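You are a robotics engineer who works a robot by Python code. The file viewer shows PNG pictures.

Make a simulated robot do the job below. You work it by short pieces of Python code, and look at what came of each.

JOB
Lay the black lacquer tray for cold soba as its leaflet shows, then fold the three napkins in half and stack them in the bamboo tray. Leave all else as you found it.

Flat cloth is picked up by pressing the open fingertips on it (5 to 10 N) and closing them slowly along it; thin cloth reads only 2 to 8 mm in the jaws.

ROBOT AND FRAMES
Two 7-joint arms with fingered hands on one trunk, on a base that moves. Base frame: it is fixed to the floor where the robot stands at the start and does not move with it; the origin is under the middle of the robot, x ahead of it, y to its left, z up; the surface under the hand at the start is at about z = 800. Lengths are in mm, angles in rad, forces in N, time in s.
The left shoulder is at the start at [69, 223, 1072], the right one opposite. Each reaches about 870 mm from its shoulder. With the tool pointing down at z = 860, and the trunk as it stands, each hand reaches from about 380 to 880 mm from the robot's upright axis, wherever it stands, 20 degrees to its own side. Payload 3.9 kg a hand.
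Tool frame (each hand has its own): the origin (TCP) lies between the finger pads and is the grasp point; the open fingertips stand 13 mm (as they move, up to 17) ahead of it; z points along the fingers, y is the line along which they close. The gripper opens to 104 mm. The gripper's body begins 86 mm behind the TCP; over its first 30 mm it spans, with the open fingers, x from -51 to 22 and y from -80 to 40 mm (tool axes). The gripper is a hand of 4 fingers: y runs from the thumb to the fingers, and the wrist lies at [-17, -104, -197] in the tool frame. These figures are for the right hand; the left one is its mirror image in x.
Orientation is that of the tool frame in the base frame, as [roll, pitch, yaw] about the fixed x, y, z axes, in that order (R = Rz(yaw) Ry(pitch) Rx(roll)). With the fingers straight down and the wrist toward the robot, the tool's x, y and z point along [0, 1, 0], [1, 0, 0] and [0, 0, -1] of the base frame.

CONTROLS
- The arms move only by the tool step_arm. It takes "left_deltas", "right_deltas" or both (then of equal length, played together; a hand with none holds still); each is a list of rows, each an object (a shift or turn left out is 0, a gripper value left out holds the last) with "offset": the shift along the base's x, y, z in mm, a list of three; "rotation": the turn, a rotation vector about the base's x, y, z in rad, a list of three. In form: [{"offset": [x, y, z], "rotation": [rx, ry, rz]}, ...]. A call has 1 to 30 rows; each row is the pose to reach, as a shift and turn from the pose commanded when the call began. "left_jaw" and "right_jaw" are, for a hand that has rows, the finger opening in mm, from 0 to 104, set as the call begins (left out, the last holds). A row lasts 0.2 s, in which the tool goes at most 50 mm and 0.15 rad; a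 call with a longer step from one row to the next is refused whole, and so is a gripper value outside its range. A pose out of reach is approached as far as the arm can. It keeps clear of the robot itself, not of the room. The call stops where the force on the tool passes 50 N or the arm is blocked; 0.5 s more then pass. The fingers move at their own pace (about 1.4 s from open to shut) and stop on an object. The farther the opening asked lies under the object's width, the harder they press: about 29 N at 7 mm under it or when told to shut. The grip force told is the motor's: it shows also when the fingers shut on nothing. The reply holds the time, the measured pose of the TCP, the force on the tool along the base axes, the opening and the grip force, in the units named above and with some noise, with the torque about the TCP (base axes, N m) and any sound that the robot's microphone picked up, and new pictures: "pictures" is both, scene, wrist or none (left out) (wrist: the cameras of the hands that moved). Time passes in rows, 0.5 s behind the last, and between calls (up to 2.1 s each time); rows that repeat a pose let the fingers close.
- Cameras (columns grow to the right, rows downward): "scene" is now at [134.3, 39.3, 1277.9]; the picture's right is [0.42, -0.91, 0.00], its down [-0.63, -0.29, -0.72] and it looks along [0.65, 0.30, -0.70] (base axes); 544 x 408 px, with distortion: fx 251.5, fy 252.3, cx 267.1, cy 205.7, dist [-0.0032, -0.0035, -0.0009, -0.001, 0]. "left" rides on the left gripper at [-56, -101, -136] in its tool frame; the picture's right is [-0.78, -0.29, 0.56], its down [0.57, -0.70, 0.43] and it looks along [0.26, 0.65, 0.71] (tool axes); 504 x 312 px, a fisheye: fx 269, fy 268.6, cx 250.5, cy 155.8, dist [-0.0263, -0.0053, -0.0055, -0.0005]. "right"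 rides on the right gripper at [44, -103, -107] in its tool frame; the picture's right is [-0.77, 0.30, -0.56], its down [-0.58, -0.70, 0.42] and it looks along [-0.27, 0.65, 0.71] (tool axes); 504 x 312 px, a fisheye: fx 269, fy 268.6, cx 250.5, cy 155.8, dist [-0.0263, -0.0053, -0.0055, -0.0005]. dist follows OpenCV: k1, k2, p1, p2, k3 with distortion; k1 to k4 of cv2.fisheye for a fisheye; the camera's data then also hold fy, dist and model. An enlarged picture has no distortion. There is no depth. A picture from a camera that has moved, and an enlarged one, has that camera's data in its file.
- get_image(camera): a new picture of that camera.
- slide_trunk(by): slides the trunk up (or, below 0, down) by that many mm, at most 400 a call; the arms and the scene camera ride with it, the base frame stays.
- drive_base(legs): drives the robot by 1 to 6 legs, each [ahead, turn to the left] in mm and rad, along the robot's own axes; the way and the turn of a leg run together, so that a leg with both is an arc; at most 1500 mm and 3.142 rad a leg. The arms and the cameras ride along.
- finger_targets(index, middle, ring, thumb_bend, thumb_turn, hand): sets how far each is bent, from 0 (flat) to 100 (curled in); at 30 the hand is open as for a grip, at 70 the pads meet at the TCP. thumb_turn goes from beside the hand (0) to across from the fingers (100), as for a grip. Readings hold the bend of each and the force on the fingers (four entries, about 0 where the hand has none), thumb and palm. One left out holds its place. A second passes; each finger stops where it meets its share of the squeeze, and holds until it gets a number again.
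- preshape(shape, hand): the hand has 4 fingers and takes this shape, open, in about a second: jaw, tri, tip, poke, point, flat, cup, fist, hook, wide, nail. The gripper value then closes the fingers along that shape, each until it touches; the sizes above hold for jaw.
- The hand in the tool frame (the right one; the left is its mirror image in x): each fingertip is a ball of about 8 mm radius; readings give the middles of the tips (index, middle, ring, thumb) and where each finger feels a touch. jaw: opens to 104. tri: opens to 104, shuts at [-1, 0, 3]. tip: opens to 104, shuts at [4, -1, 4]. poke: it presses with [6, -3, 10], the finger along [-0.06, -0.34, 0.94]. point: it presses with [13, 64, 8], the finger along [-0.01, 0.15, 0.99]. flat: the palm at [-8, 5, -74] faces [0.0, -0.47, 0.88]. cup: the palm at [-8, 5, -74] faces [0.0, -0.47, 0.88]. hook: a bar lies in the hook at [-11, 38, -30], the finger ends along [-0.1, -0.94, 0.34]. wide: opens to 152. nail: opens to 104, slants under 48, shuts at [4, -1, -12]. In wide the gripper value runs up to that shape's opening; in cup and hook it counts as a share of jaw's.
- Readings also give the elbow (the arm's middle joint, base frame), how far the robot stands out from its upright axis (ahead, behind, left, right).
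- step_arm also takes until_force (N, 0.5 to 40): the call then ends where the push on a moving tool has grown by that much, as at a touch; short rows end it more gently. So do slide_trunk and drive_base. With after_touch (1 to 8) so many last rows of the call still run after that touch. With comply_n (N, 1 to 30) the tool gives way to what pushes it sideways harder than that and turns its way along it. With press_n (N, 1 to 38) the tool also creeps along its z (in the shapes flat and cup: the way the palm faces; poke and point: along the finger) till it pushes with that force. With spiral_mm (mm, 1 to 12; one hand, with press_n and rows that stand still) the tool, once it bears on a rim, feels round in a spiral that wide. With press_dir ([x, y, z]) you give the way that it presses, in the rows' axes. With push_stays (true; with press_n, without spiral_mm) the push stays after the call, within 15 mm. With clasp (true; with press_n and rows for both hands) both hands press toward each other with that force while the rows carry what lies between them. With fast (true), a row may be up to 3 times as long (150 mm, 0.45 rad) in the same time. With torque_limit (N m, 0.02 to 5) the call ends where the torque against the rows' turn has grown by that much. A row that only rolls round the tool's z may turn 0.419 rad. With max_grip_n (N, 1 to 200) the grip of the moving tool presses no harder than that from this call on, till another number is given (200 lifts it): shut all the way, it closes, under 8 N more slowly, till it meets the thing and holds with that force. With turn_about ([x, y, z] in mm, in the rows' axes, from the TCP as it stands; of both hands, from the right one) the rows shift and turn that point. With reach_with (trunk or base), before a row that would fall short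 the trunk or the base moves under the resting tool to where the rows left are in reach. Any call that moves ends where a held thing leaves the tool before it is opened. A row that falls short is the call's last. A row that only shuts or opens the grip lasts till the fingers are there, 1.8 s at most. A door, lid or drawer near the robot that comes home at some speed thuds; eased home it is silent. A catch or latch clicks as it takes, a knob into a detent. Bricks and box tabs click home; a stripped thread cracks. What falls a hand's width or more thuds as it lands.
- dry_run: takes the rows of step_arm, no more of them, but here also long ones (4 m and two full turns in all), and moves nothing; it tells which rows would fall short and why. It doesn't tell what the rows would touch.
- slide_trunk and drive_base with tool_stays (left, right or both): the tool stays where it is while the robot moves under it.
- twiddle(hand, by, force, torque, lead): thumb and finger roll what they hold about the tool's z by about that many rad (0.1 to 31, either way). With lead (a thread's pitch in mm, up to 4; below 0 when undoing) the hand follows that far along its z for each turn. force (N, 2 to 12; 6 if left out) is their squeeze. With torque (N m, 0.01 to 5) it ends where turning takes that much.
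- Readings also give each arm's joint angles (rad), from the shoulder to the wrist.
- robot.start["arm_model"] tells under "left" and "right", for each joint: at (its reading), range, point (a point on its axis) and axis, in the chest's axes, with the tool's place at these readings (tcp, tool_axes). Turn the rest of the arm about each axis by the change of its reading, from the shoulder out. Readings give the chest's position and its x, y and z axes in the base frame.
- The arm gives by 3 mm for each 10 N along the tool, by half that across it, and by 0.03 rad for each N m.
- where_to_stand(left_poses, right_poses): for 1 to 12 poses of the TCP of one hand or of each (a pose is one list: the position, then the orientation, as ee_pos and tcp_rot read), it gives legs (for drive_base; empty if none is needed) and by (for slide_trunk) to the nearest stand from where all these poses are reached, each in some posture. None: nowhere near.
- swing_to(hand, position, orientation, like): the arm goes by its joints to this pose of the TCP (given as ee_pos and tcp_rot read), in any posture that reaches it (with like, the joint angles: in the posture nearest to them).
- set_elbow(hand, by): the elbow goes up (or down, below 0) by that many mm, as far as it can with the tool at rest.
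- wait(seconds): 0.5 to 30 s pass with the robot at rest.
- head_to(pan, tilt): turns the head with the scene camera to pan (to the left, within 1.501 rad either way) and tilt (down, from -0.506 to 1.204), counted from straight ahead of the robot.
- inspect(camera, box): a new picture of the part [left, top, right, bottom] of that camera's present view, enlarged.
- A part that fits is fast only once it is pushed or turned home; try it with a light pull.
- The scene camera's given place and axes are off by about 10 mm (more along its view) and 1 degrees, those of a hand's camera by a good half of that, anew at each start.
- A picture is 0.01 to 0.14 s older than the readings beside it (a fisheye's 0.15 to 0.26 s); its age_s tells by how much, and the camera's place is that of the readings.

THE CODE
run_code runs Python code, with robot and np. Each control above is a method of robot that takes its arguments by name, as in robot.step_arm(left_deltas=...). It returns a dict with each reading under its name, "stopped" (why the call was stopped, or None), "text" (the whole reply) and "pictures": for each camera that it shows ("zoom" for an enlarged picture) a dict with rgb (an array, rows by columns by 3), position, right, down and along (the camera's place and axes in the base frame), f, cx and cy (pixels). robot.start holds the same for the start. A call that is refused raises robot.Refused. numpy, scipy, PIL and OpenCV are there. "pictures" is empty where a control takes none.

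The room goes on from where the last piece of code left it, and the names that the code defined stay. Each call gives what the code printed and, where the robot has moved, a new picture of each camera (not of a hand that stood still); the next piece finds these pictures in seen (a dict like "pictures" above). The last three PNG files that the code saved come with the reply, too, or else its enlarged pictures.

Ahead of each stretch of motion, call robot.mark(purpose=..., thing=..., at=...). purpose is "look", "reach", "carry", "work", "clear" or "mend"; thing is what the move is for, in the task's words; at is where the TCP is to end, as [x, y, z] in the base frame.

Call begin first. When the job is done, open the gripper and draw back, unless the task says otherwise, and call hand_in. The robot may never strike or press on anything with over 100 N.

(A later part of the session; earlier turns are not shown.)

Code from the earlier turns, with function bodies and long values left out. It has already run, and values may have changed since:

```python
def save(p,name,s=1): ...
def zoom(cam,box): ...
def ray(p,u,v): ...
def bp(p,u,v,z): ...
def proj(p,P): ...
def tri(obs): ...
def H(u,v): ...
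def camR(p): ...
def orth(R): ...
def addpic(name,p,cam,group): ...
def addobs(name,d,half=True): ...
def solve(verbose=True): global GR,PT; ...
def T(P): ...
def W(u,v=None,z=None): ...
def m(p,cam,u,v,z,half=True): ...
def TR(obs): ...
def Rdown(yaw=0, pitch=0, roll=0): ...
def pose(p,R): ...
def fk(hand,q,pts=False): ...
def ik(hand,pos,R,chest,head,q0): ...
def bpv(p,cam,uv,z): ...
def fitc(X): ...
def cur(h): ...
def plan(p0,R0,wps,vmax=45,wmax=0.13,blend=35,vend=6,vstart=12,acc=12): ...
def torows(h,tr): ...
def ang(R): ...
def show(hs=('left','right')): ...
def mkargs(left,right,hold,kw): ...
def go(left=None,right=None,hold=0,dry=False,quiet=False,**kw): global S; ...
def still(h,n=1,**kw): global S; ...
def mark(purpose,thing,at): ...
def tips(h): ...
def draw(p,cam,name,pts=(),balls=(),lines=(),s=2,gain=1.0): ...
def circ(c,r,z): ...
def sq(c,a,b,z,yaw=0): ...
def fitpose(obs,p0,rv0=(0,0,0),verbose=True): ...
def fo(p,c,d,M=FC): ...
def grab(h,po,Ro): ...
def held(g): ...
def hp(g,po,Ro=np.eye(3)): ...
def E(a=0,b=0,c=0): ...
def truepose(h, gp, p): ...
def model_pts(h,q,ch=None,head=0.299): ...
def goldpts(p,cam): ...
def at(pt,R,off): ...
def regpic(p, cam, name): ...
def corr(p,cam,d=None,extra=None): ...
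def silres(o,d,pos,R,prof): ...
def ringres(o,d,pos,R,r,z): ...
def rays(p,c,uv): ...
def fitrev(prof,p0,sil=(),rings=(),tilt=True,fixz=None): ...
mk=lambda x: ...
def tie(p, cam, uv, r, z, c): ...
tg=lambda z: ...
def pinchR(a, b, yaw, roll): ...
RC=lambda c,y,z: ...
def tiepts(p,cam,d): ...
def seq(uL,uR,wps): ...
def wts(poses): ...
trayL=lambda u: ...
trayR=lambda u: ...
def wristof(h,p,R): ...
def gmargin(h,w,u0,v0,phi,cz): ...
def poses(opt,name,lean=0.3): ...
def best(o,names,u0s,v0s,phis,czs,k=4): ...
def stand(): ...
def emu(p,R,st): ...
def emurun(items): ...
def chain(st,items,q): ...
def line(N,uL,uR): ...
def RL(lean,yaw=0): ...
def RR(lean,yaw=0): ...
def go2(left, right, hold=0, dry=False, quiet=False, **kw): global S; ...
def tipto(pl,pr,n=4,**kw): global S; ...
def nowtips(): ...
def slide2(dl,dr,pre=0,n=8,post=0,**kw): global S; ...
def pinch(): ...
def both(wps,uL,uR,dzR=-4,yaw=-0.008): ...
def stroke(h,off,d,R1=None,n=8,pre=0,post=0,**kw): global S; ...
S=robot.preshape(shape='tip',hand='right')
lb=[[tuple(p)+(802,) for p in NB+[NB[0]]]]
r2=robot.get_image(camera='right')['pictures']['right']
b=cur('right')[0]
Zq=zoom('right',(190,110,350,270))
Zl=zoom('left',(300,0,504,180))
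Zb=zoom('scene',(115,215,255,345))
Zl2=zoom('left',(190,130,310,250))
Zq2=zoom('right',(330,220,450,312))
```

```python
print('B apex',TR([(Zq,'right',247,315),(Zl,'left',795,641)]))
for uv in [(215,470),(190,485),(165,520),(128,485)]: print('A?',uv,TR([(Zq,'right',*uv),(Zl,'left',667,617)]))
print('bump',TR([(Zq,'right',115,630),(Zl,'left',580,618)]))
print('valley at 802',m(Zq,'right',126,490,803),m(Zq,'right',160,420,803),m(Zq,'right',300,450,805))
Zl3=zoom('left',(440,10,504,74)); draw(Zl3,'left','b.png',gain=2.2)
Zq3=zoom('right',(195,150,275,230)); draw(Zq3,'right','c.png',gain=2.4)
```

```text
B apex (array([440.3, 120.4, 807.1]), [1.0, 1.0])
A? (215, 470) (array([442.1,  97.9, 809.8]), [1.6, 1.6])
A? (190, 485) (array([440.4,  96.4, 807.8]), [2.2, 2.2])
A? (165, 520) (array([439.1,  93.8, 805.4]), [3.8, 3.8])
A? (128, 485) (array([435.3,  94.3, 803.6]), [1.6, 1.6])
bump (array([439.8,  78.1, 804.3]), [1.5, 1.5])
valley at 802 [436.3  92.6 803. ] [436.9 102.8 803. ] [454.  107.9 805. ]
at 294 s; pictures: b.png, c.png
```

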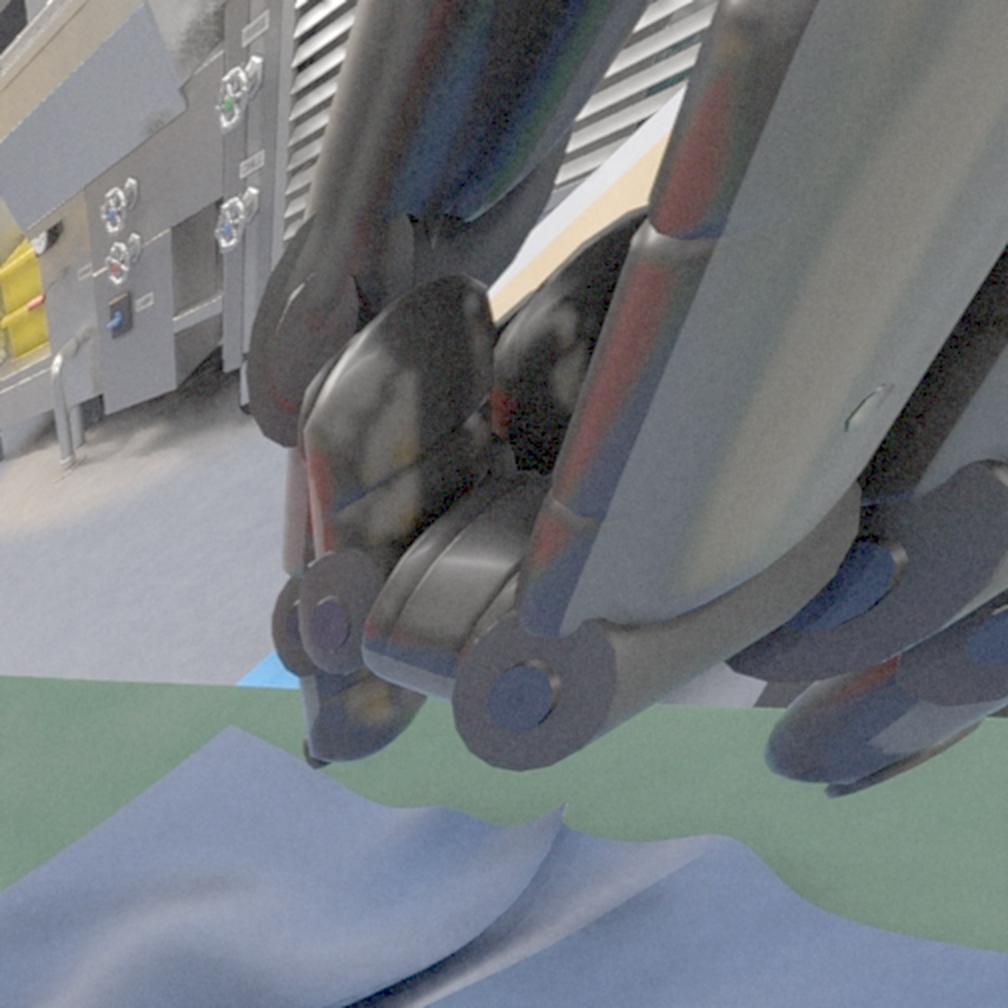

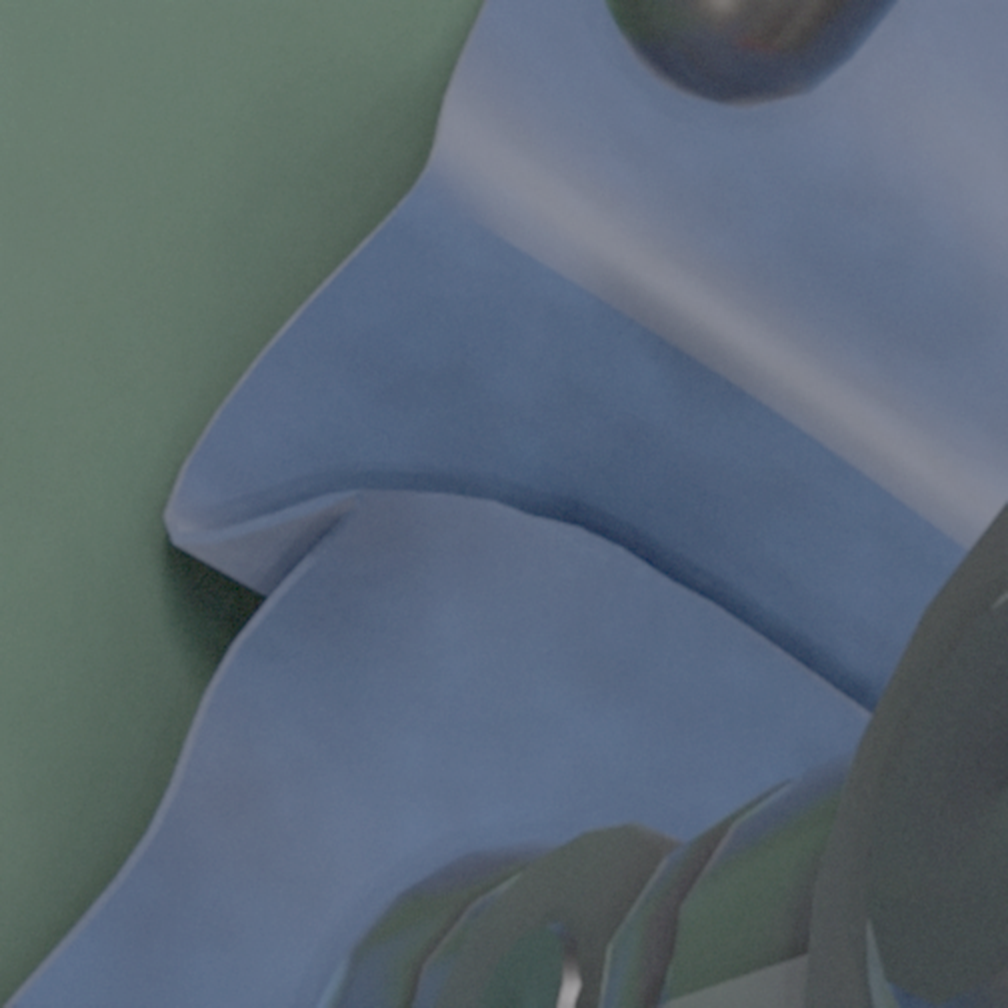

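```python
TT=np.array([0,-31,2.5])
FT=Rdown(1.5,0.25)
t1=at((452,52,813),FT,TT); b=cur('right')[0]
w=[(t1+[0,3,14],FT),(t1,FT)]
go(right=w+[(at((450,4,807),FT,TT),FT)],dry=True)
go(right=w,blend=8,vend=4,quiet=True)
stroke('right',TT,(-3,-48,0),n=8,pre=4,press_n=5,press_dir=[0,0,-1]); print(tips('right')[3])
Zl=zoom('left',(300,0,504,180)); draw(Zl,'left','b.png',gain=2.2)
draw(robot.get_image(camera='right')['pictures']['right'],'right','c.png',gain=2.0)
```

```text
7 rows; every row is in reach
right fingertips at the last pose, as now bent (base frame): [[407.0, 190.0, 820.0], [436.0, 153.0, 861.0], [456.0, 152.0, 868.0], [429.0, 136.0, 806.0]]
right [450.8  36.6 817.8] yaw 1.503 z-axis(0.021,0.248) F [-0.1  3.8  6.3] M [-0.05  0.04 -0.02] gap 43.7 grip 0.1 ff [0.0, 0.0, 0.0, 0.0, 0.7, 0.0] elbow [ 234. -370. 1079.]
["right joints allow a turn about the tool's z of: [1.745, -1.222]"]
[443.6  66.7 820.8]
[448.7   8.5 807.5]
at 299 s; pictures: scene, right, b.png, c.png
```

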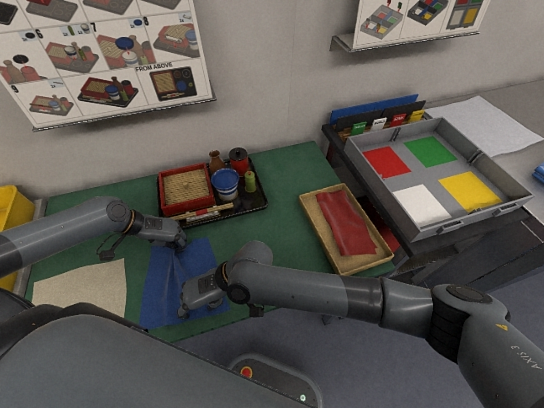

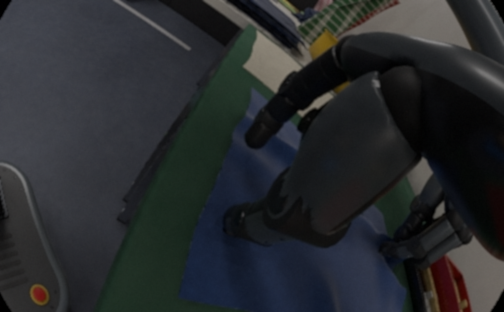

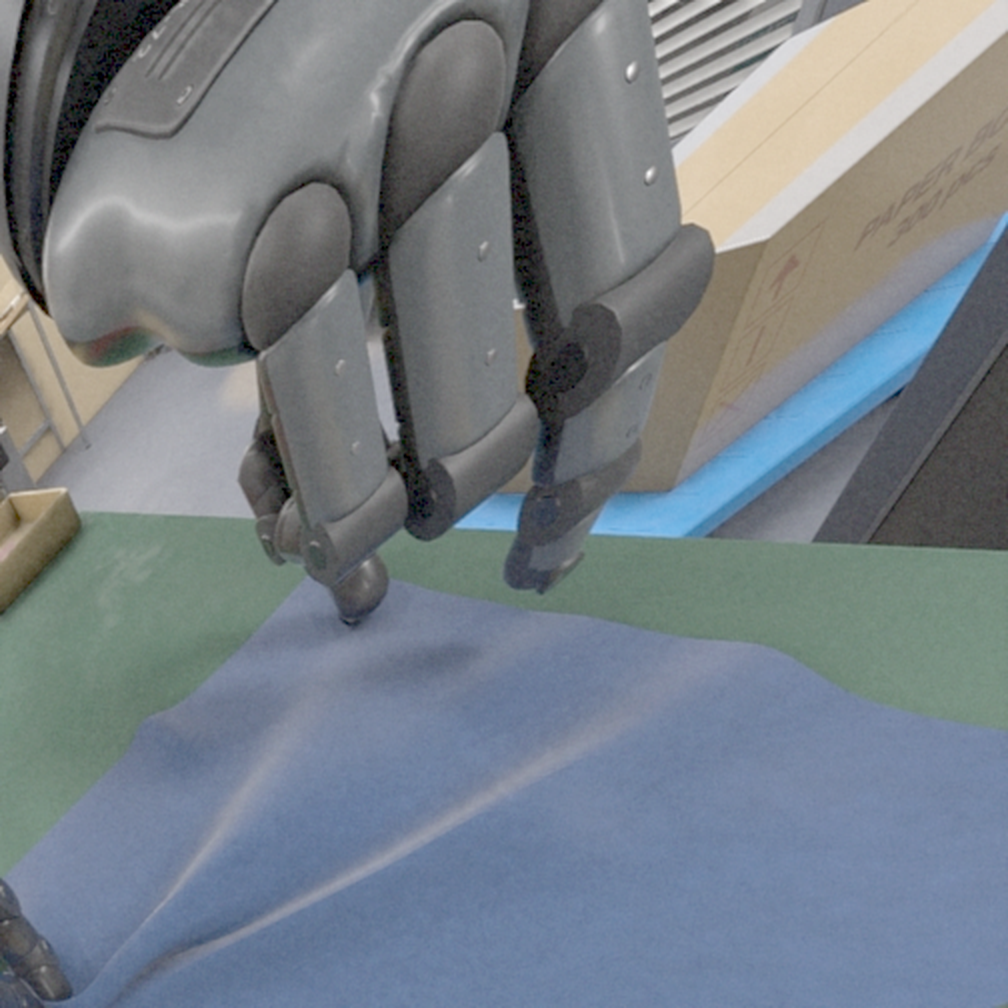

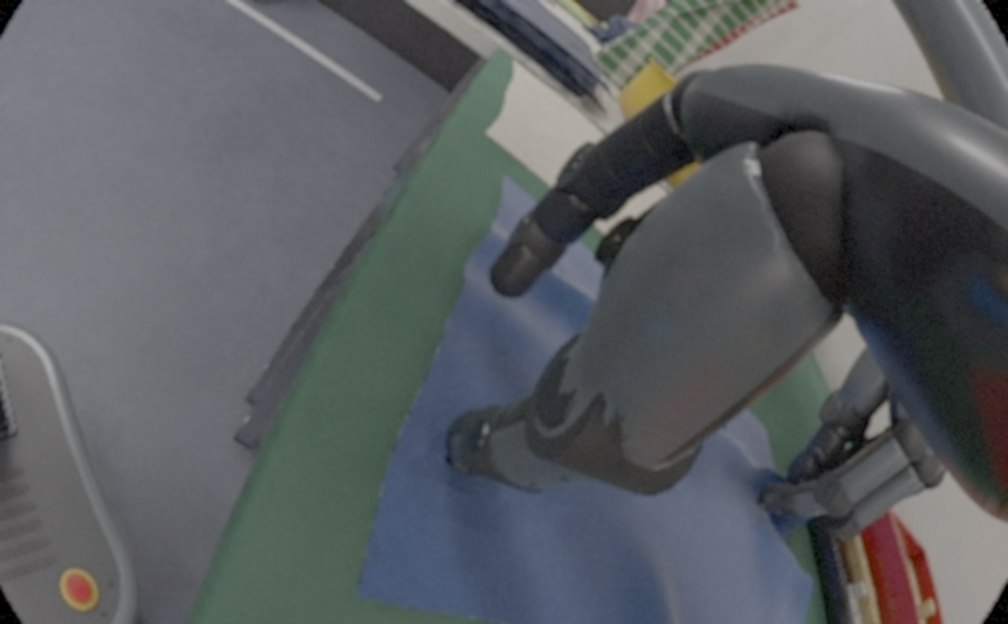

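```python
rr=seen['right']
cR=m(rr,'right',361,595,802); cL=m(rr,'right',503,177,802); print(cR,cL,m(Zl,'left',307,577,802),np.linalg.norm(cL-cR),m(Zl,'left',590,617,803),m(Zl,'left',760,646,808))
cR=(cR+m(Zl,'left',307,577,802))/2
d=(cL-cR)[:2]/np.linalg.norm((cL-cR)[:2]); 
c=cR[:2]+d*115+np.array([d[1],-d[0]])*27; yn=float(np.arctan2(d[1],d[0])); print(c,yn)
GR=Rdown(yn,0.003); tR=at((c[0],c[1],815),GR,(5,0,0)); b=cur('right')[0]
w=[(b+[0,3,18],None),(tR+[0,-3,20],GR),(tR,GR)]
go(right=w,dry=True)
go(right=w,blend=10,vend=4,right_jaw=54,quiet=True)
still('right',4,press_n=6); print(tips('right')[[0,3]])
```

```text
[429.4 -41.2 802. ] [440.1 176.  802. ] [436.4 -32.4 802. ] 217.4633992192709 [436.2  81.  803. ] [442.4 118.8 808. ]
[463.773  77.221] 1.5369746425118742
6 rows; every row is in reach
right fingertips at the last pose, as now bent (base frame): [[410.0, 234.0, 808.0], [438.0, 208.0, 858.0], [457.0, 209.0, 866.0], [434.0, 179.0, 809.0]]
right [468.2  74.6 810.3] yaw 1.540 z-axis(-0.002,0.004) F [-0.4 -1.   6.8] M [-0.1   0.01 -0.02] gap 54.1 grip 0.1 ff [0.0, 0.1, 0.1, 0.0, 0.0, 0.0] elbow [ 283. -306. 1096.]
["right joints allow a turn about the tool's z of: [1.222, -0.524]"]
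[[459.  108.1 807. ]
 [467.3  39.2 807.5]]
at 301 s; pictures: scene, right
```

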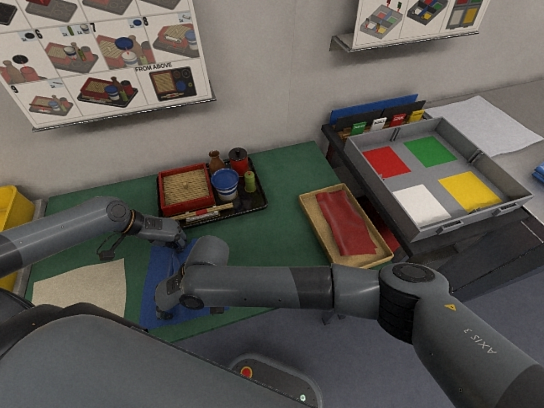

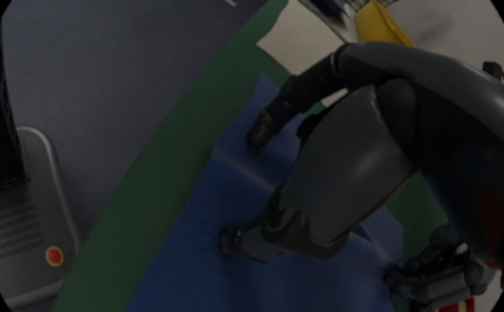

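```python
mark('work','blue napkin',cur('right')[0])
def tip1(h,dp,n,**kw):
    global S
    R=cur(h)[1]; rv=-R[:,0]*dp
    S=robot.step_arm(**{h+'_deltas':[dict(offset=[0,0,0],rotation=[float(x) for x in rv])]*n},**kw); show([h]); print(tips(h)[[0,3]].tolist(),S[h+'_fingertips'])
tip1('right',-0.004,8,press_n=6,right_jaw=20)
nowtips()
Zq=zoom('right',(170,60,340,280)); draw(Zq,'right','a.png',gain=2.2)
Zl=zoom('left',(300,0,504,180)); draw(Zl,'left','b.png',gain=2.2)
```

```text
right [468.1  76.2 808.8] yaw 1.541 z-axis(-0.003,-0.004) F [-0.9 -0.2 10.4] M [0.   0.04 0.  ] gap 11.0 grip 1.2 ff [0.1, 0.0, 0.0, 0.2, 1.0, 0.1] elbow [ 283. -305. 1096.]
["right joints allow a turn about the tool's z of: [1.047, -0.349]"]
[[461.9, 83.2, 807.2], [469.0, 66.9, 807.9]] [[6.4, 6.8, 1.6], [-11.3, -1.8, -55.4], [-29.9, -6.2, -63.4], [-1.2, -9.3, 0.9]]
left  [[631.0, 72.0, 811.0], [650.0, 76.0, 863.0], [670.0, 84.0, 877.0], [645.0, 73.0, 813.0]]
right [[462.0, 80.0, 801.0], [480.0, 70.0, 856.0], [499.0, 67.0, 864.0], [469.0, 64.0, 803.0]]
at 304 s; pictures: scene, right, a.png, b.png
```

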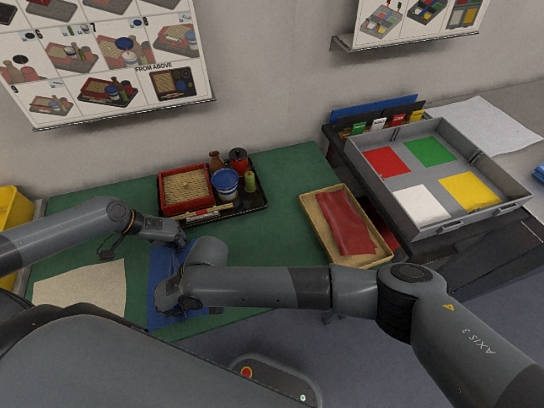

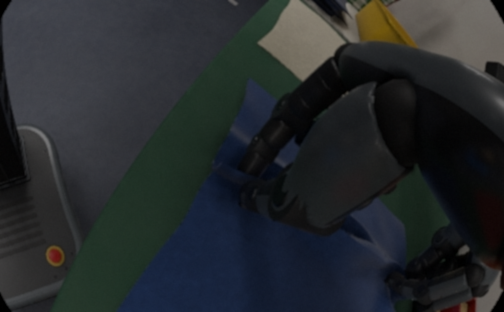

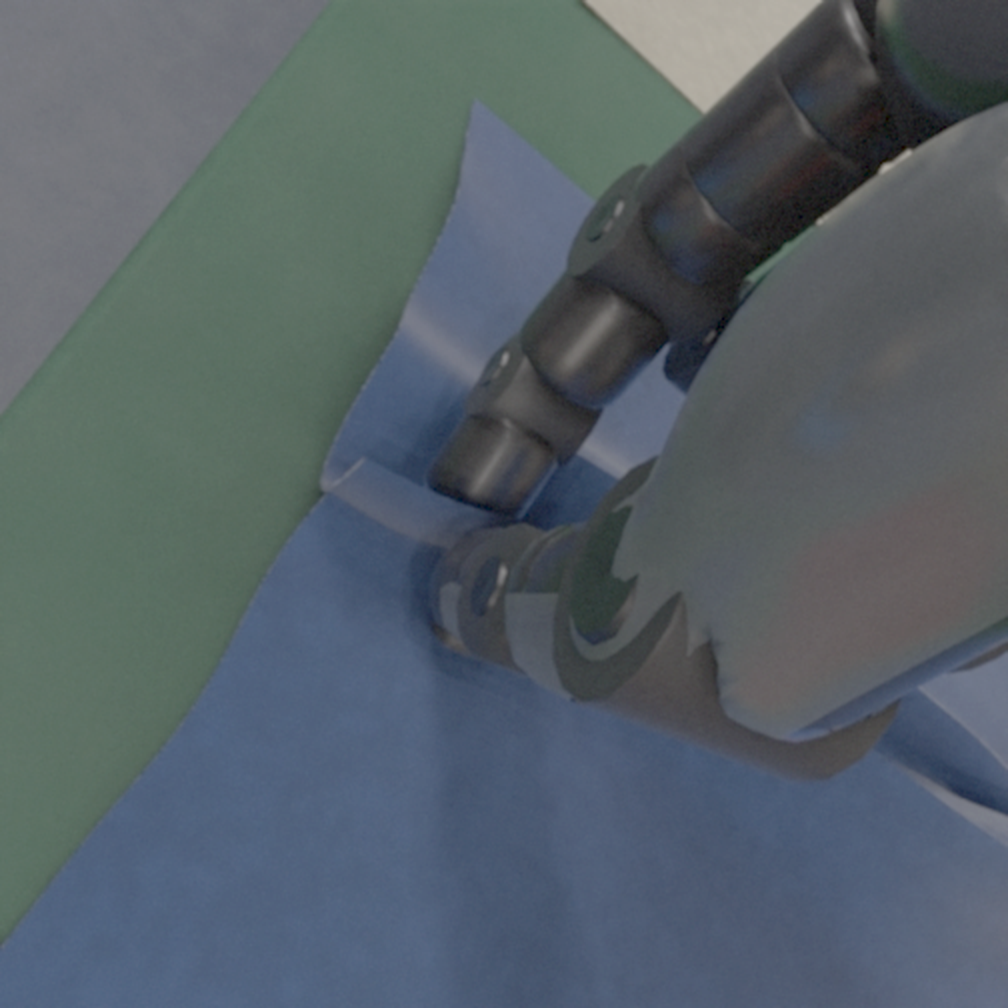

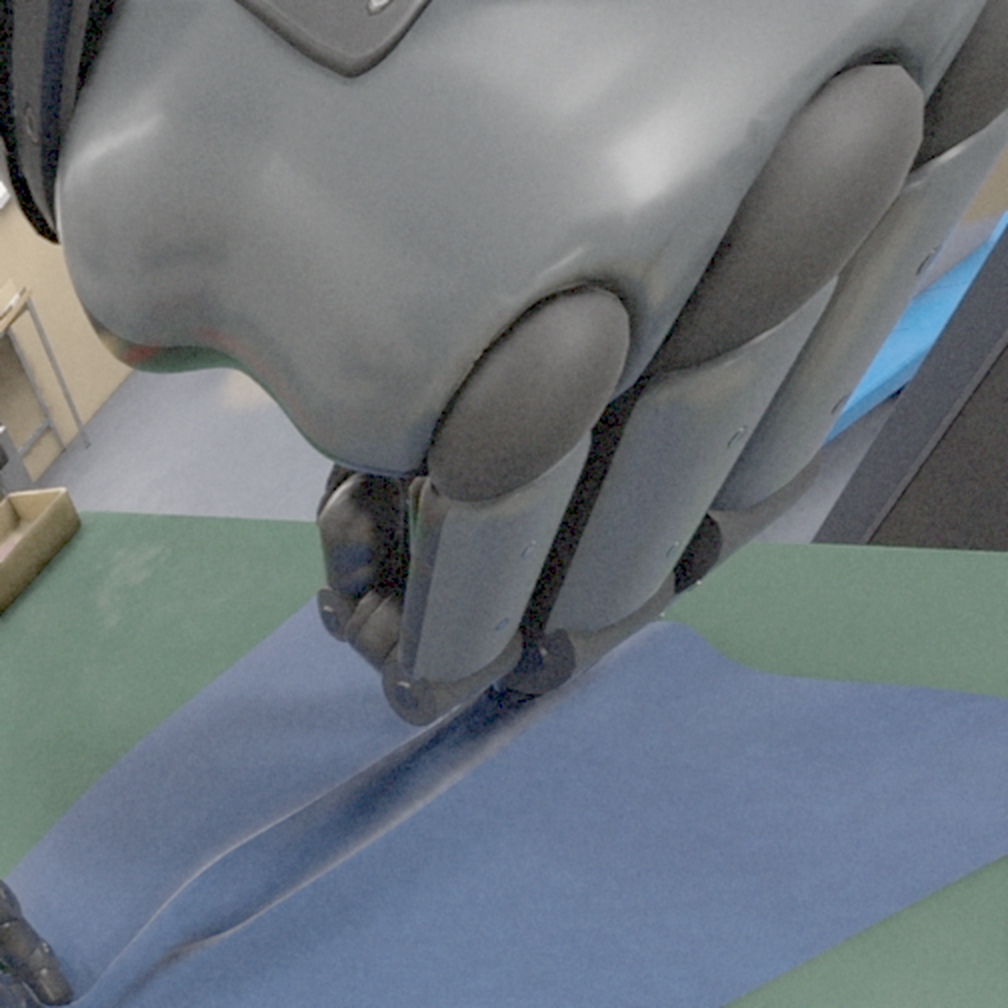

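```python
S=robot.step_arm(right_deltas=[dict(offset=[0,0,2.5])]*5,right_jaw=1,max_grip_n=12); show(); print(S['right_fingertips'],S['left_fingertips'],tips('right')[[0,3]])
rr=robot.get_image(camera='right')['pictures']['right']; draw(rr,'right','c.png',gain=2.0)
Zq=zoom('right',(170,60,340,280)); draw(Zq,'right','a.png',gain=2.2)
Zq2=zoom('right',(60,200,260,312)); draw(Zq2,'right','b.png',gain=2.2)
```

```text
left [639.5  81.2 813.4] yaw -1.640 z-axis(-0.002,-0.005) F [-0.1 -0.7  0.8] M [ 0.05  0.   -0.03] gap 3.9 grip 28.7 ff [0.1, 0.1, 0.0, 0.0, 0.0, 0.1] elbow [ 429.  380. 1187.]
right [468.1  76.  809.1] yaw 1.539 z-axis(-0.003,-0.001) F [-0.4  1.2  5.4] M [ 0.05  0.03 -0.02] gap 7.6 grip 11.8 ff [0.0, 0.0, 0.1, 0.0, 0.3, 0.0] elbow [ 283. -305. 1096.]
["right joints allow a turn about the tool's z of: [1.222, -0.349]"]
[[6.8, 4.5, 2.1], [-11.5, -1.5, -56.7], [-29.8, -4.6, -63.5], [0.3, -8.3, 0.8]] [[-7.9, 9.8, 1.9], [10.2, 4.0, -49.6], [30.5, -4.6, -63.7], [4.3, 8.8, 0.6]] [[461.5  80.7 807. ]
 [467.6  67.7 808.3]]
at 305 s; pictures: scene, c.png, a.png, b.png
```

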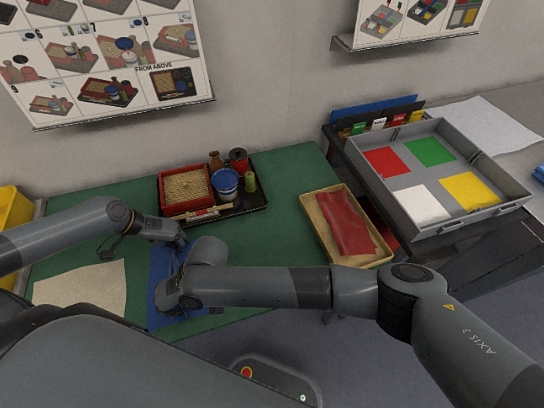

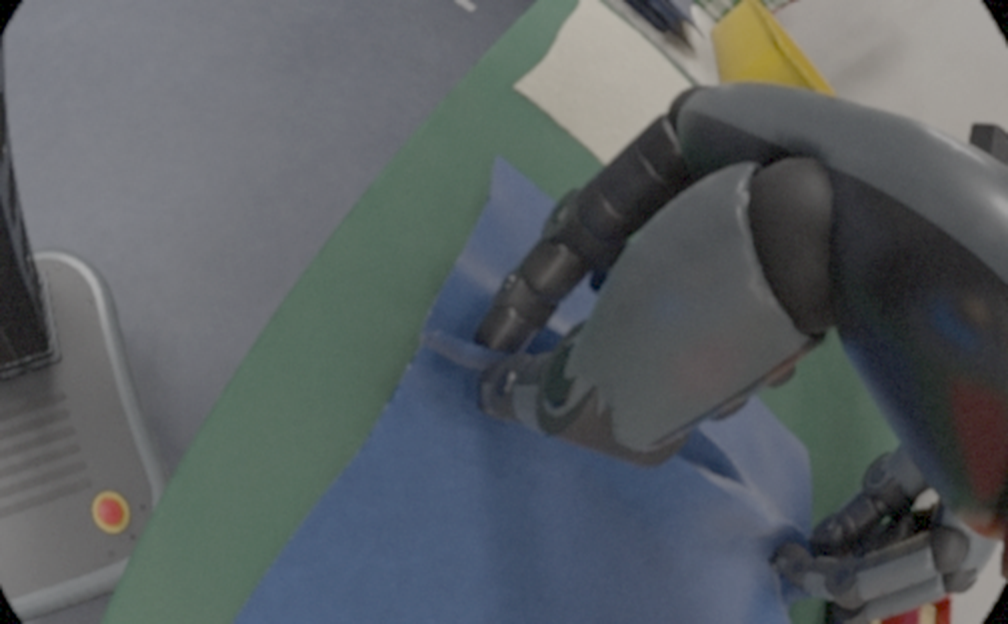

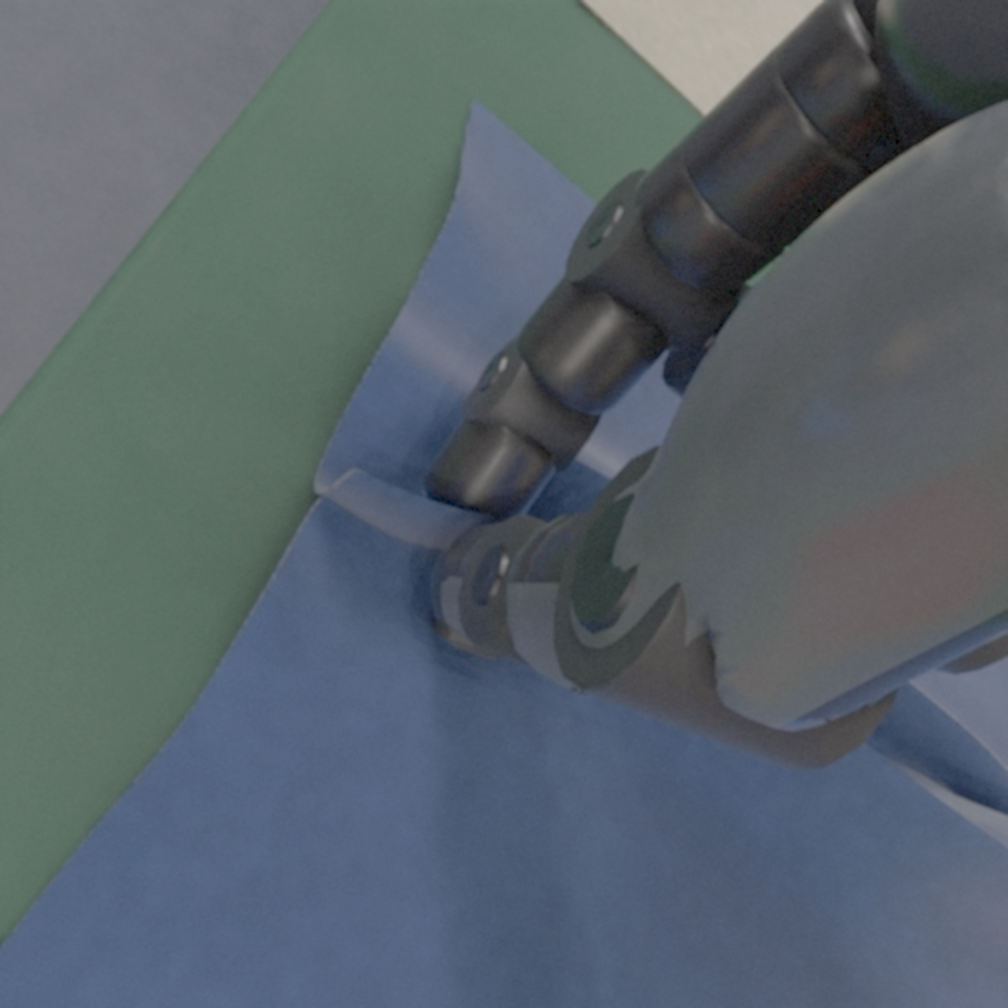

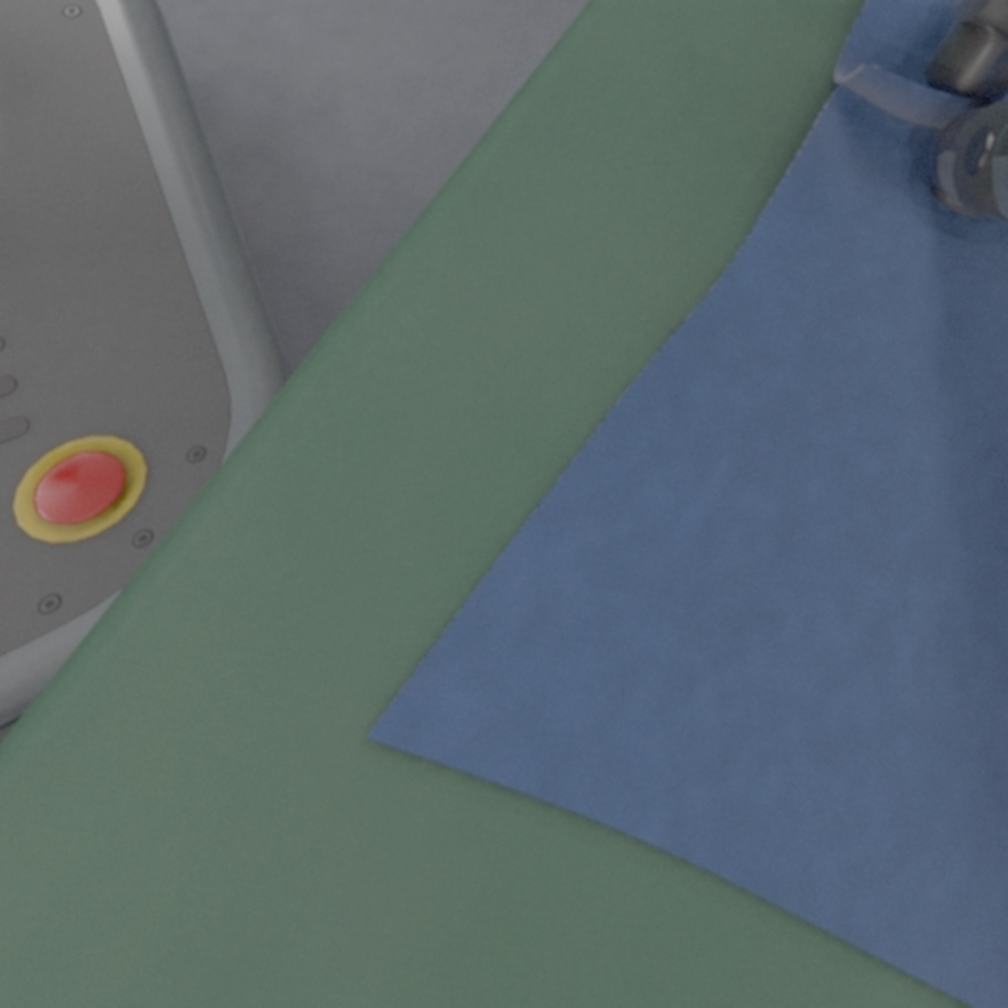

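```python
print('near-left',m(Zq,'right',473,100,802),'near-right',m(Zq2,'right',369,738,802))
OL=np.array([-2,9,1.5]); OR=np.array([3.5,-2,1.5]); print(pinch())
a,b=cur('left')[0],cur('right')[0]
mark('carry','blue napkin',(a[0],a[1],935))
go2([((a[0],a[1],880),None)],[((b[0],b[1],876),None)],vmax=20,vstart=4,acc=8,max_grip_n=12)
print(S['left_fingertips'],S['right_fingertips'])
```

```text
near-left [434.  161.8 802. ] near-right [427.9 -24.  802. ]
[array([636.911,  72.359, 811.954]), array([464.581,  74.106, 807.614])]
left [639.7  80.7 879.8] yaw -1.640 z-axis(-0.002,-0.005) F [ 0.  -0.9 -0.1] M [ 0.11 -0.   -0.03] gap 3.0 grip 11.2 ff [0.1, 0.0, 0.0, 0.0, 0.0, 0.0] elbow [ 421.  393. 1225.]
right [468.7  74.  872.7] yaw 1.539 z-axis(-0.003,-0.005) F [ 0.1 -0.3 -0.2] M [0.07 0.02 0.  ] gap 7.6 grip 12.1 ff [0.0, 0.0, 0.0, 0.1, 0.0, 0.0] elbow [ 292. -323. 1114.]
["left joints allow a turn about the tool's z of: [2.967, -1.396]", "right joints allow a turn about the tool's z of: [1.222, -0.698]"]
[[-8.2, 10.9, 1.5], [10.2, 4.0, -49.6], [30.5, -4.6, -63.7], [5.3, 6.2, 0.5]] [[6.8, 4.5, 2.1], [-11.5, -1.5, -56.7], [-29.8, -4.6, -63.5], [0.3, -8.3, 0.8]]
at 307 s; pictures: scene, right, left
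```

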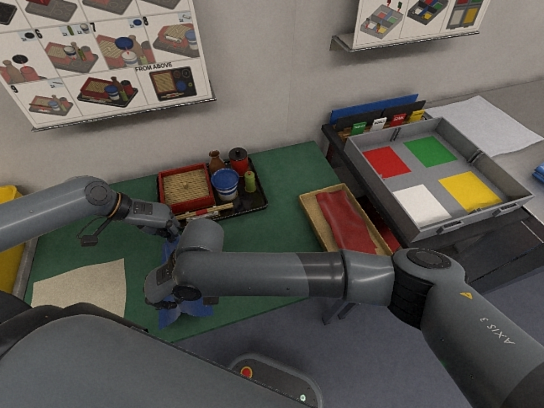

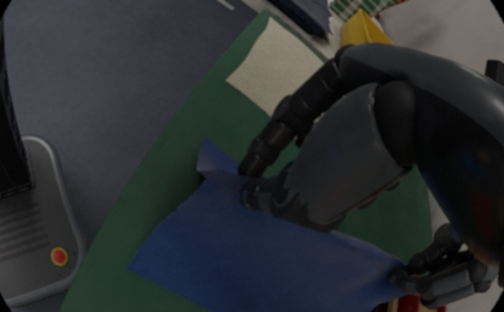

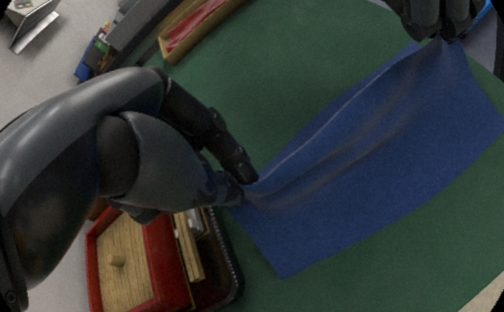

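```python
a,b=cur('left')[0],cur('right')[0]
go2([((a[0]+4,a[1]-10,937),None)],[((b[0]-4,b[1]-10,933),None)],vmax=25,vstart=8,acc=8)
print(S['left_fingertips'],S['right_fingertips'],pinch())
Zl=zoom('left',(200,10,504,300)); draw(Zl,'left','b.png',gain=2.0)
Zq=zoom('right',(130,120,430,312)); draw(Zq,'right','c.png',gain=2.0)
```

```text
left [644.   71.5 936.6] yaw -1.642 z-axis(-0.003,-0.003) F [ 0.5 -0.6 -0.4] M [ 0.04  0.11 -0.06] gap 3.0 grip 11.9 ff [0.0, 0.0, 0.0, 0.0, 0.0, 0.1] elbow [ 418.  397. 1243.]
right [464.8  64.1 933.5] yaw 1.539 z-axis(-0.003,-0.005) F [ 0.3 -0.6  0.1] M [ 0.04 -0.02 -0.01] gap 7.6 grip 11.8 ff [0.0, 0.0, 0.0, 0.0, 0.0, 0.0] elbow [ 298. -342. 1133.]
["left joints allow a turn about the tool's z of: [2.967, -1.571]", "right joints allow a turn about the tool's z of: [0.698, -0.873]"]
[[-8.2, 10.9, 1.5], [10.2, 4.0, -49.6], [30.5, -4.6, -63.7], [5.3, 6.2, 0.5]] [[6.8, 4.5, 2.1], [-11.5, -1.5, -56.7], [-29.8, -4.6, -63.5], [-1.6, -8.0, 0.5]] [array([641.33 ,  62.635, 935.138]), array([461.227,  62.159, 932.022])]
at 310 s; pictures: scene, right, left, b.png, c.png
```

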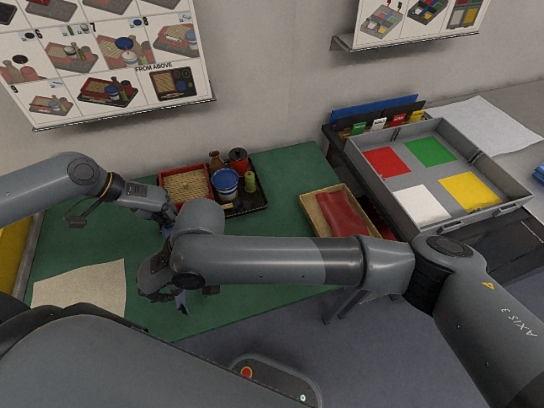

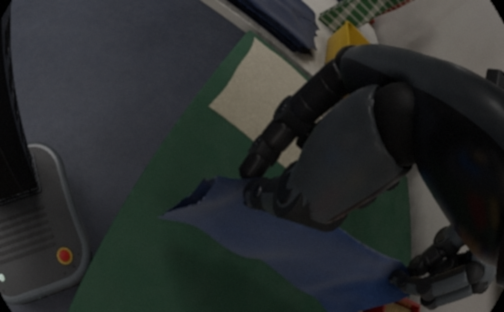

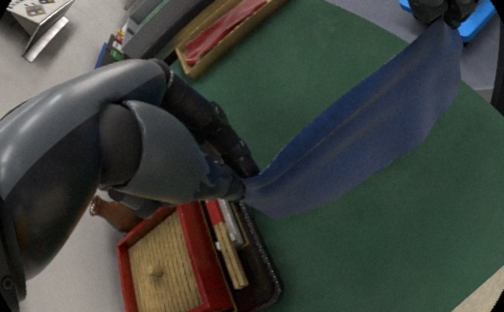

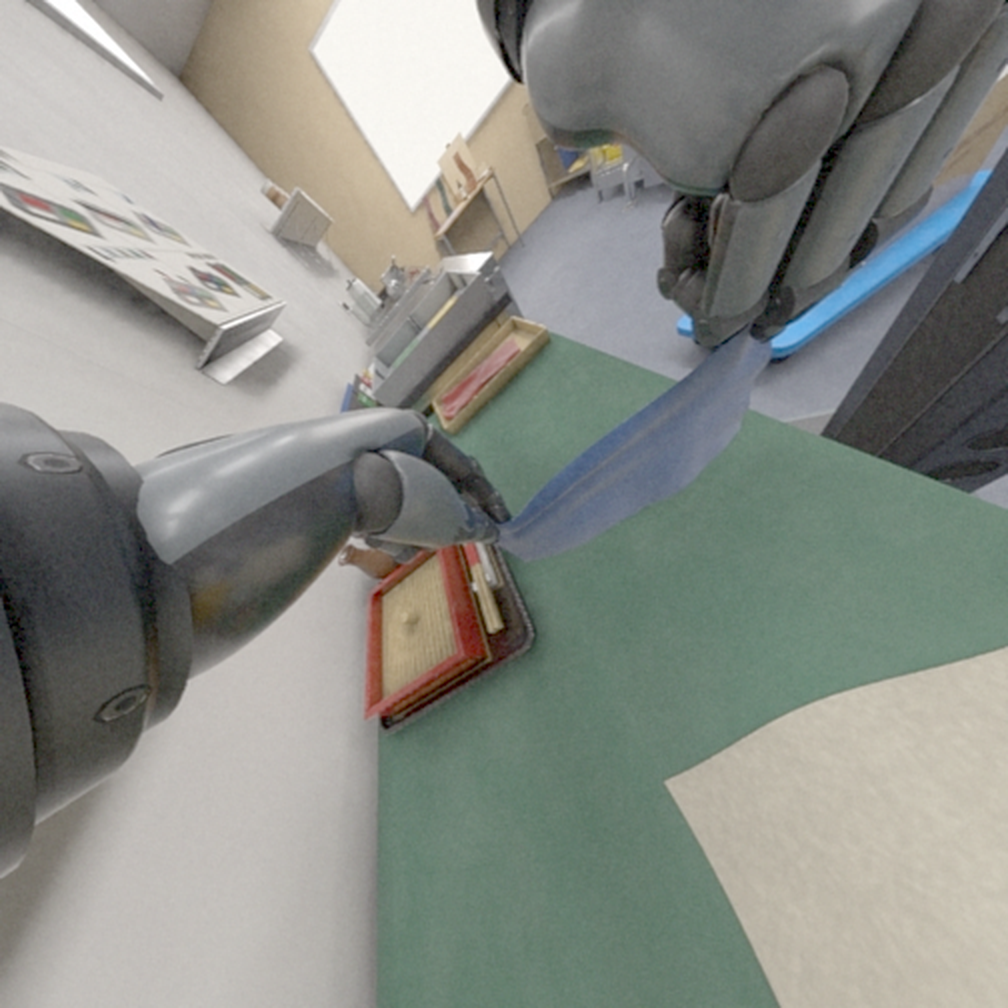

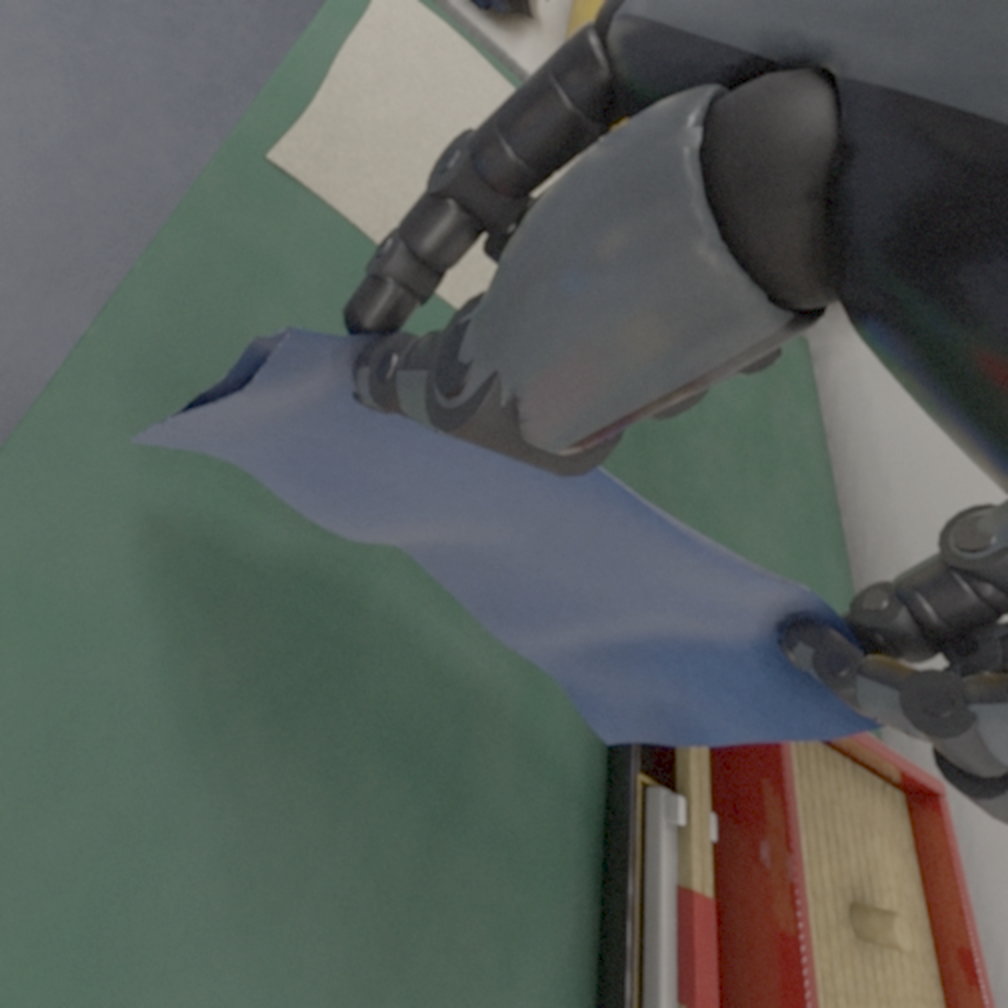

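```python
def both(wps,sp,dzR=-4):
    # wps: (u of the middle, v, z, lean, yaw of the fold line, extra yaw of the right hand)
    L=[];R=[]
    for uc,v,z,lean,yaw,yr in wps:
        a=RL(lean,yaw); b=RR(lean,yaw+yr); d=np.array([np.cos(yaw),np.sin(yaw),0])*sp/2; c=np.array([uc,v,z],float)
        L.append((at(c+d,a,OL),a)); R.append((at(c-d+[0,0,dzR],b,OR),b))
    return L,R
w1=[(553,-30,922,0.0,0.0,0),(556,-120,872,0.0,0.01,0),(560,-235,852,0.05,0.02,-0.05)]
w2=[(565,-300,868,0.12,0.024,-0.12),(568,-385,866,0.2,0.024,-0.2),(568,-445,840,0.22,0.024,-0.25)]
L,R=both(w1+w2,184); go2(L,R,dry=True,vmax=25)
L,R=both(w1,184); go2(L,R,vmax=25,vstart=8,acc=8); print(pinch(),S['left_fingertips'],S['right_fingertips'])
Z=zoom('scene',(200,195,340,320)); draw(Z,'scene','a.png',gain=1.6)
draw(robot.get_image(camera='left')['pictures']['left'],'left','b.png',gain=2.0)
draw(robot.get_image(camera='right')['pictures']['right'],'right','c.png',gain=2.0)
```

```text
23 rows ['every row is in reach']
left [ 653.8 -224.2  853.3] yaw -1.551 z-axis(0.001,-0.047) F [-0.1 -0.5 -0.4] M [ 0.03  0.02 -0.01] gap 2.5 grip 11.8 ff [0.0, 0.0, 0.0, 0.0, 0.1, 0.0] elbow [ 533.  211. 1090.]
right [ 471.1 -235.5  849. ] yaw 1.537 z-axis(-0.011,-0.048) F [ 0.4 -0.2  0.1] M [0.05 0.04 0.01] gap 7.6 grip 12.0 ff [0.1, 0.1, 0.0, 0.0, 0.0, 0.0] elbow [ 181. -475. 1150.]
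["left joints allow a turn about the tool's z of: [3.142, -1.571]", "right joints allow a turn about the tool's z of: [2.967, -1.745]"]
[array([ 651.958, -233.336,  852.221]), array([ 467.536, -237.453,  847.63 ])] [[-8.2, 10.9, 1.5], [10.2, 4.0, -49.6], [30.5, -4.6, -63.7], [5.1, 5.4, -0.7]] [[7.3, 4.4, 1.9], [-11.5, -1.5, -56.7], [-29.8, -4.6, -63.5], [-2.0, -7.0, 1.2]]
at 318 s; pictures: scene, right, left, a.png, b.png, c.png
```

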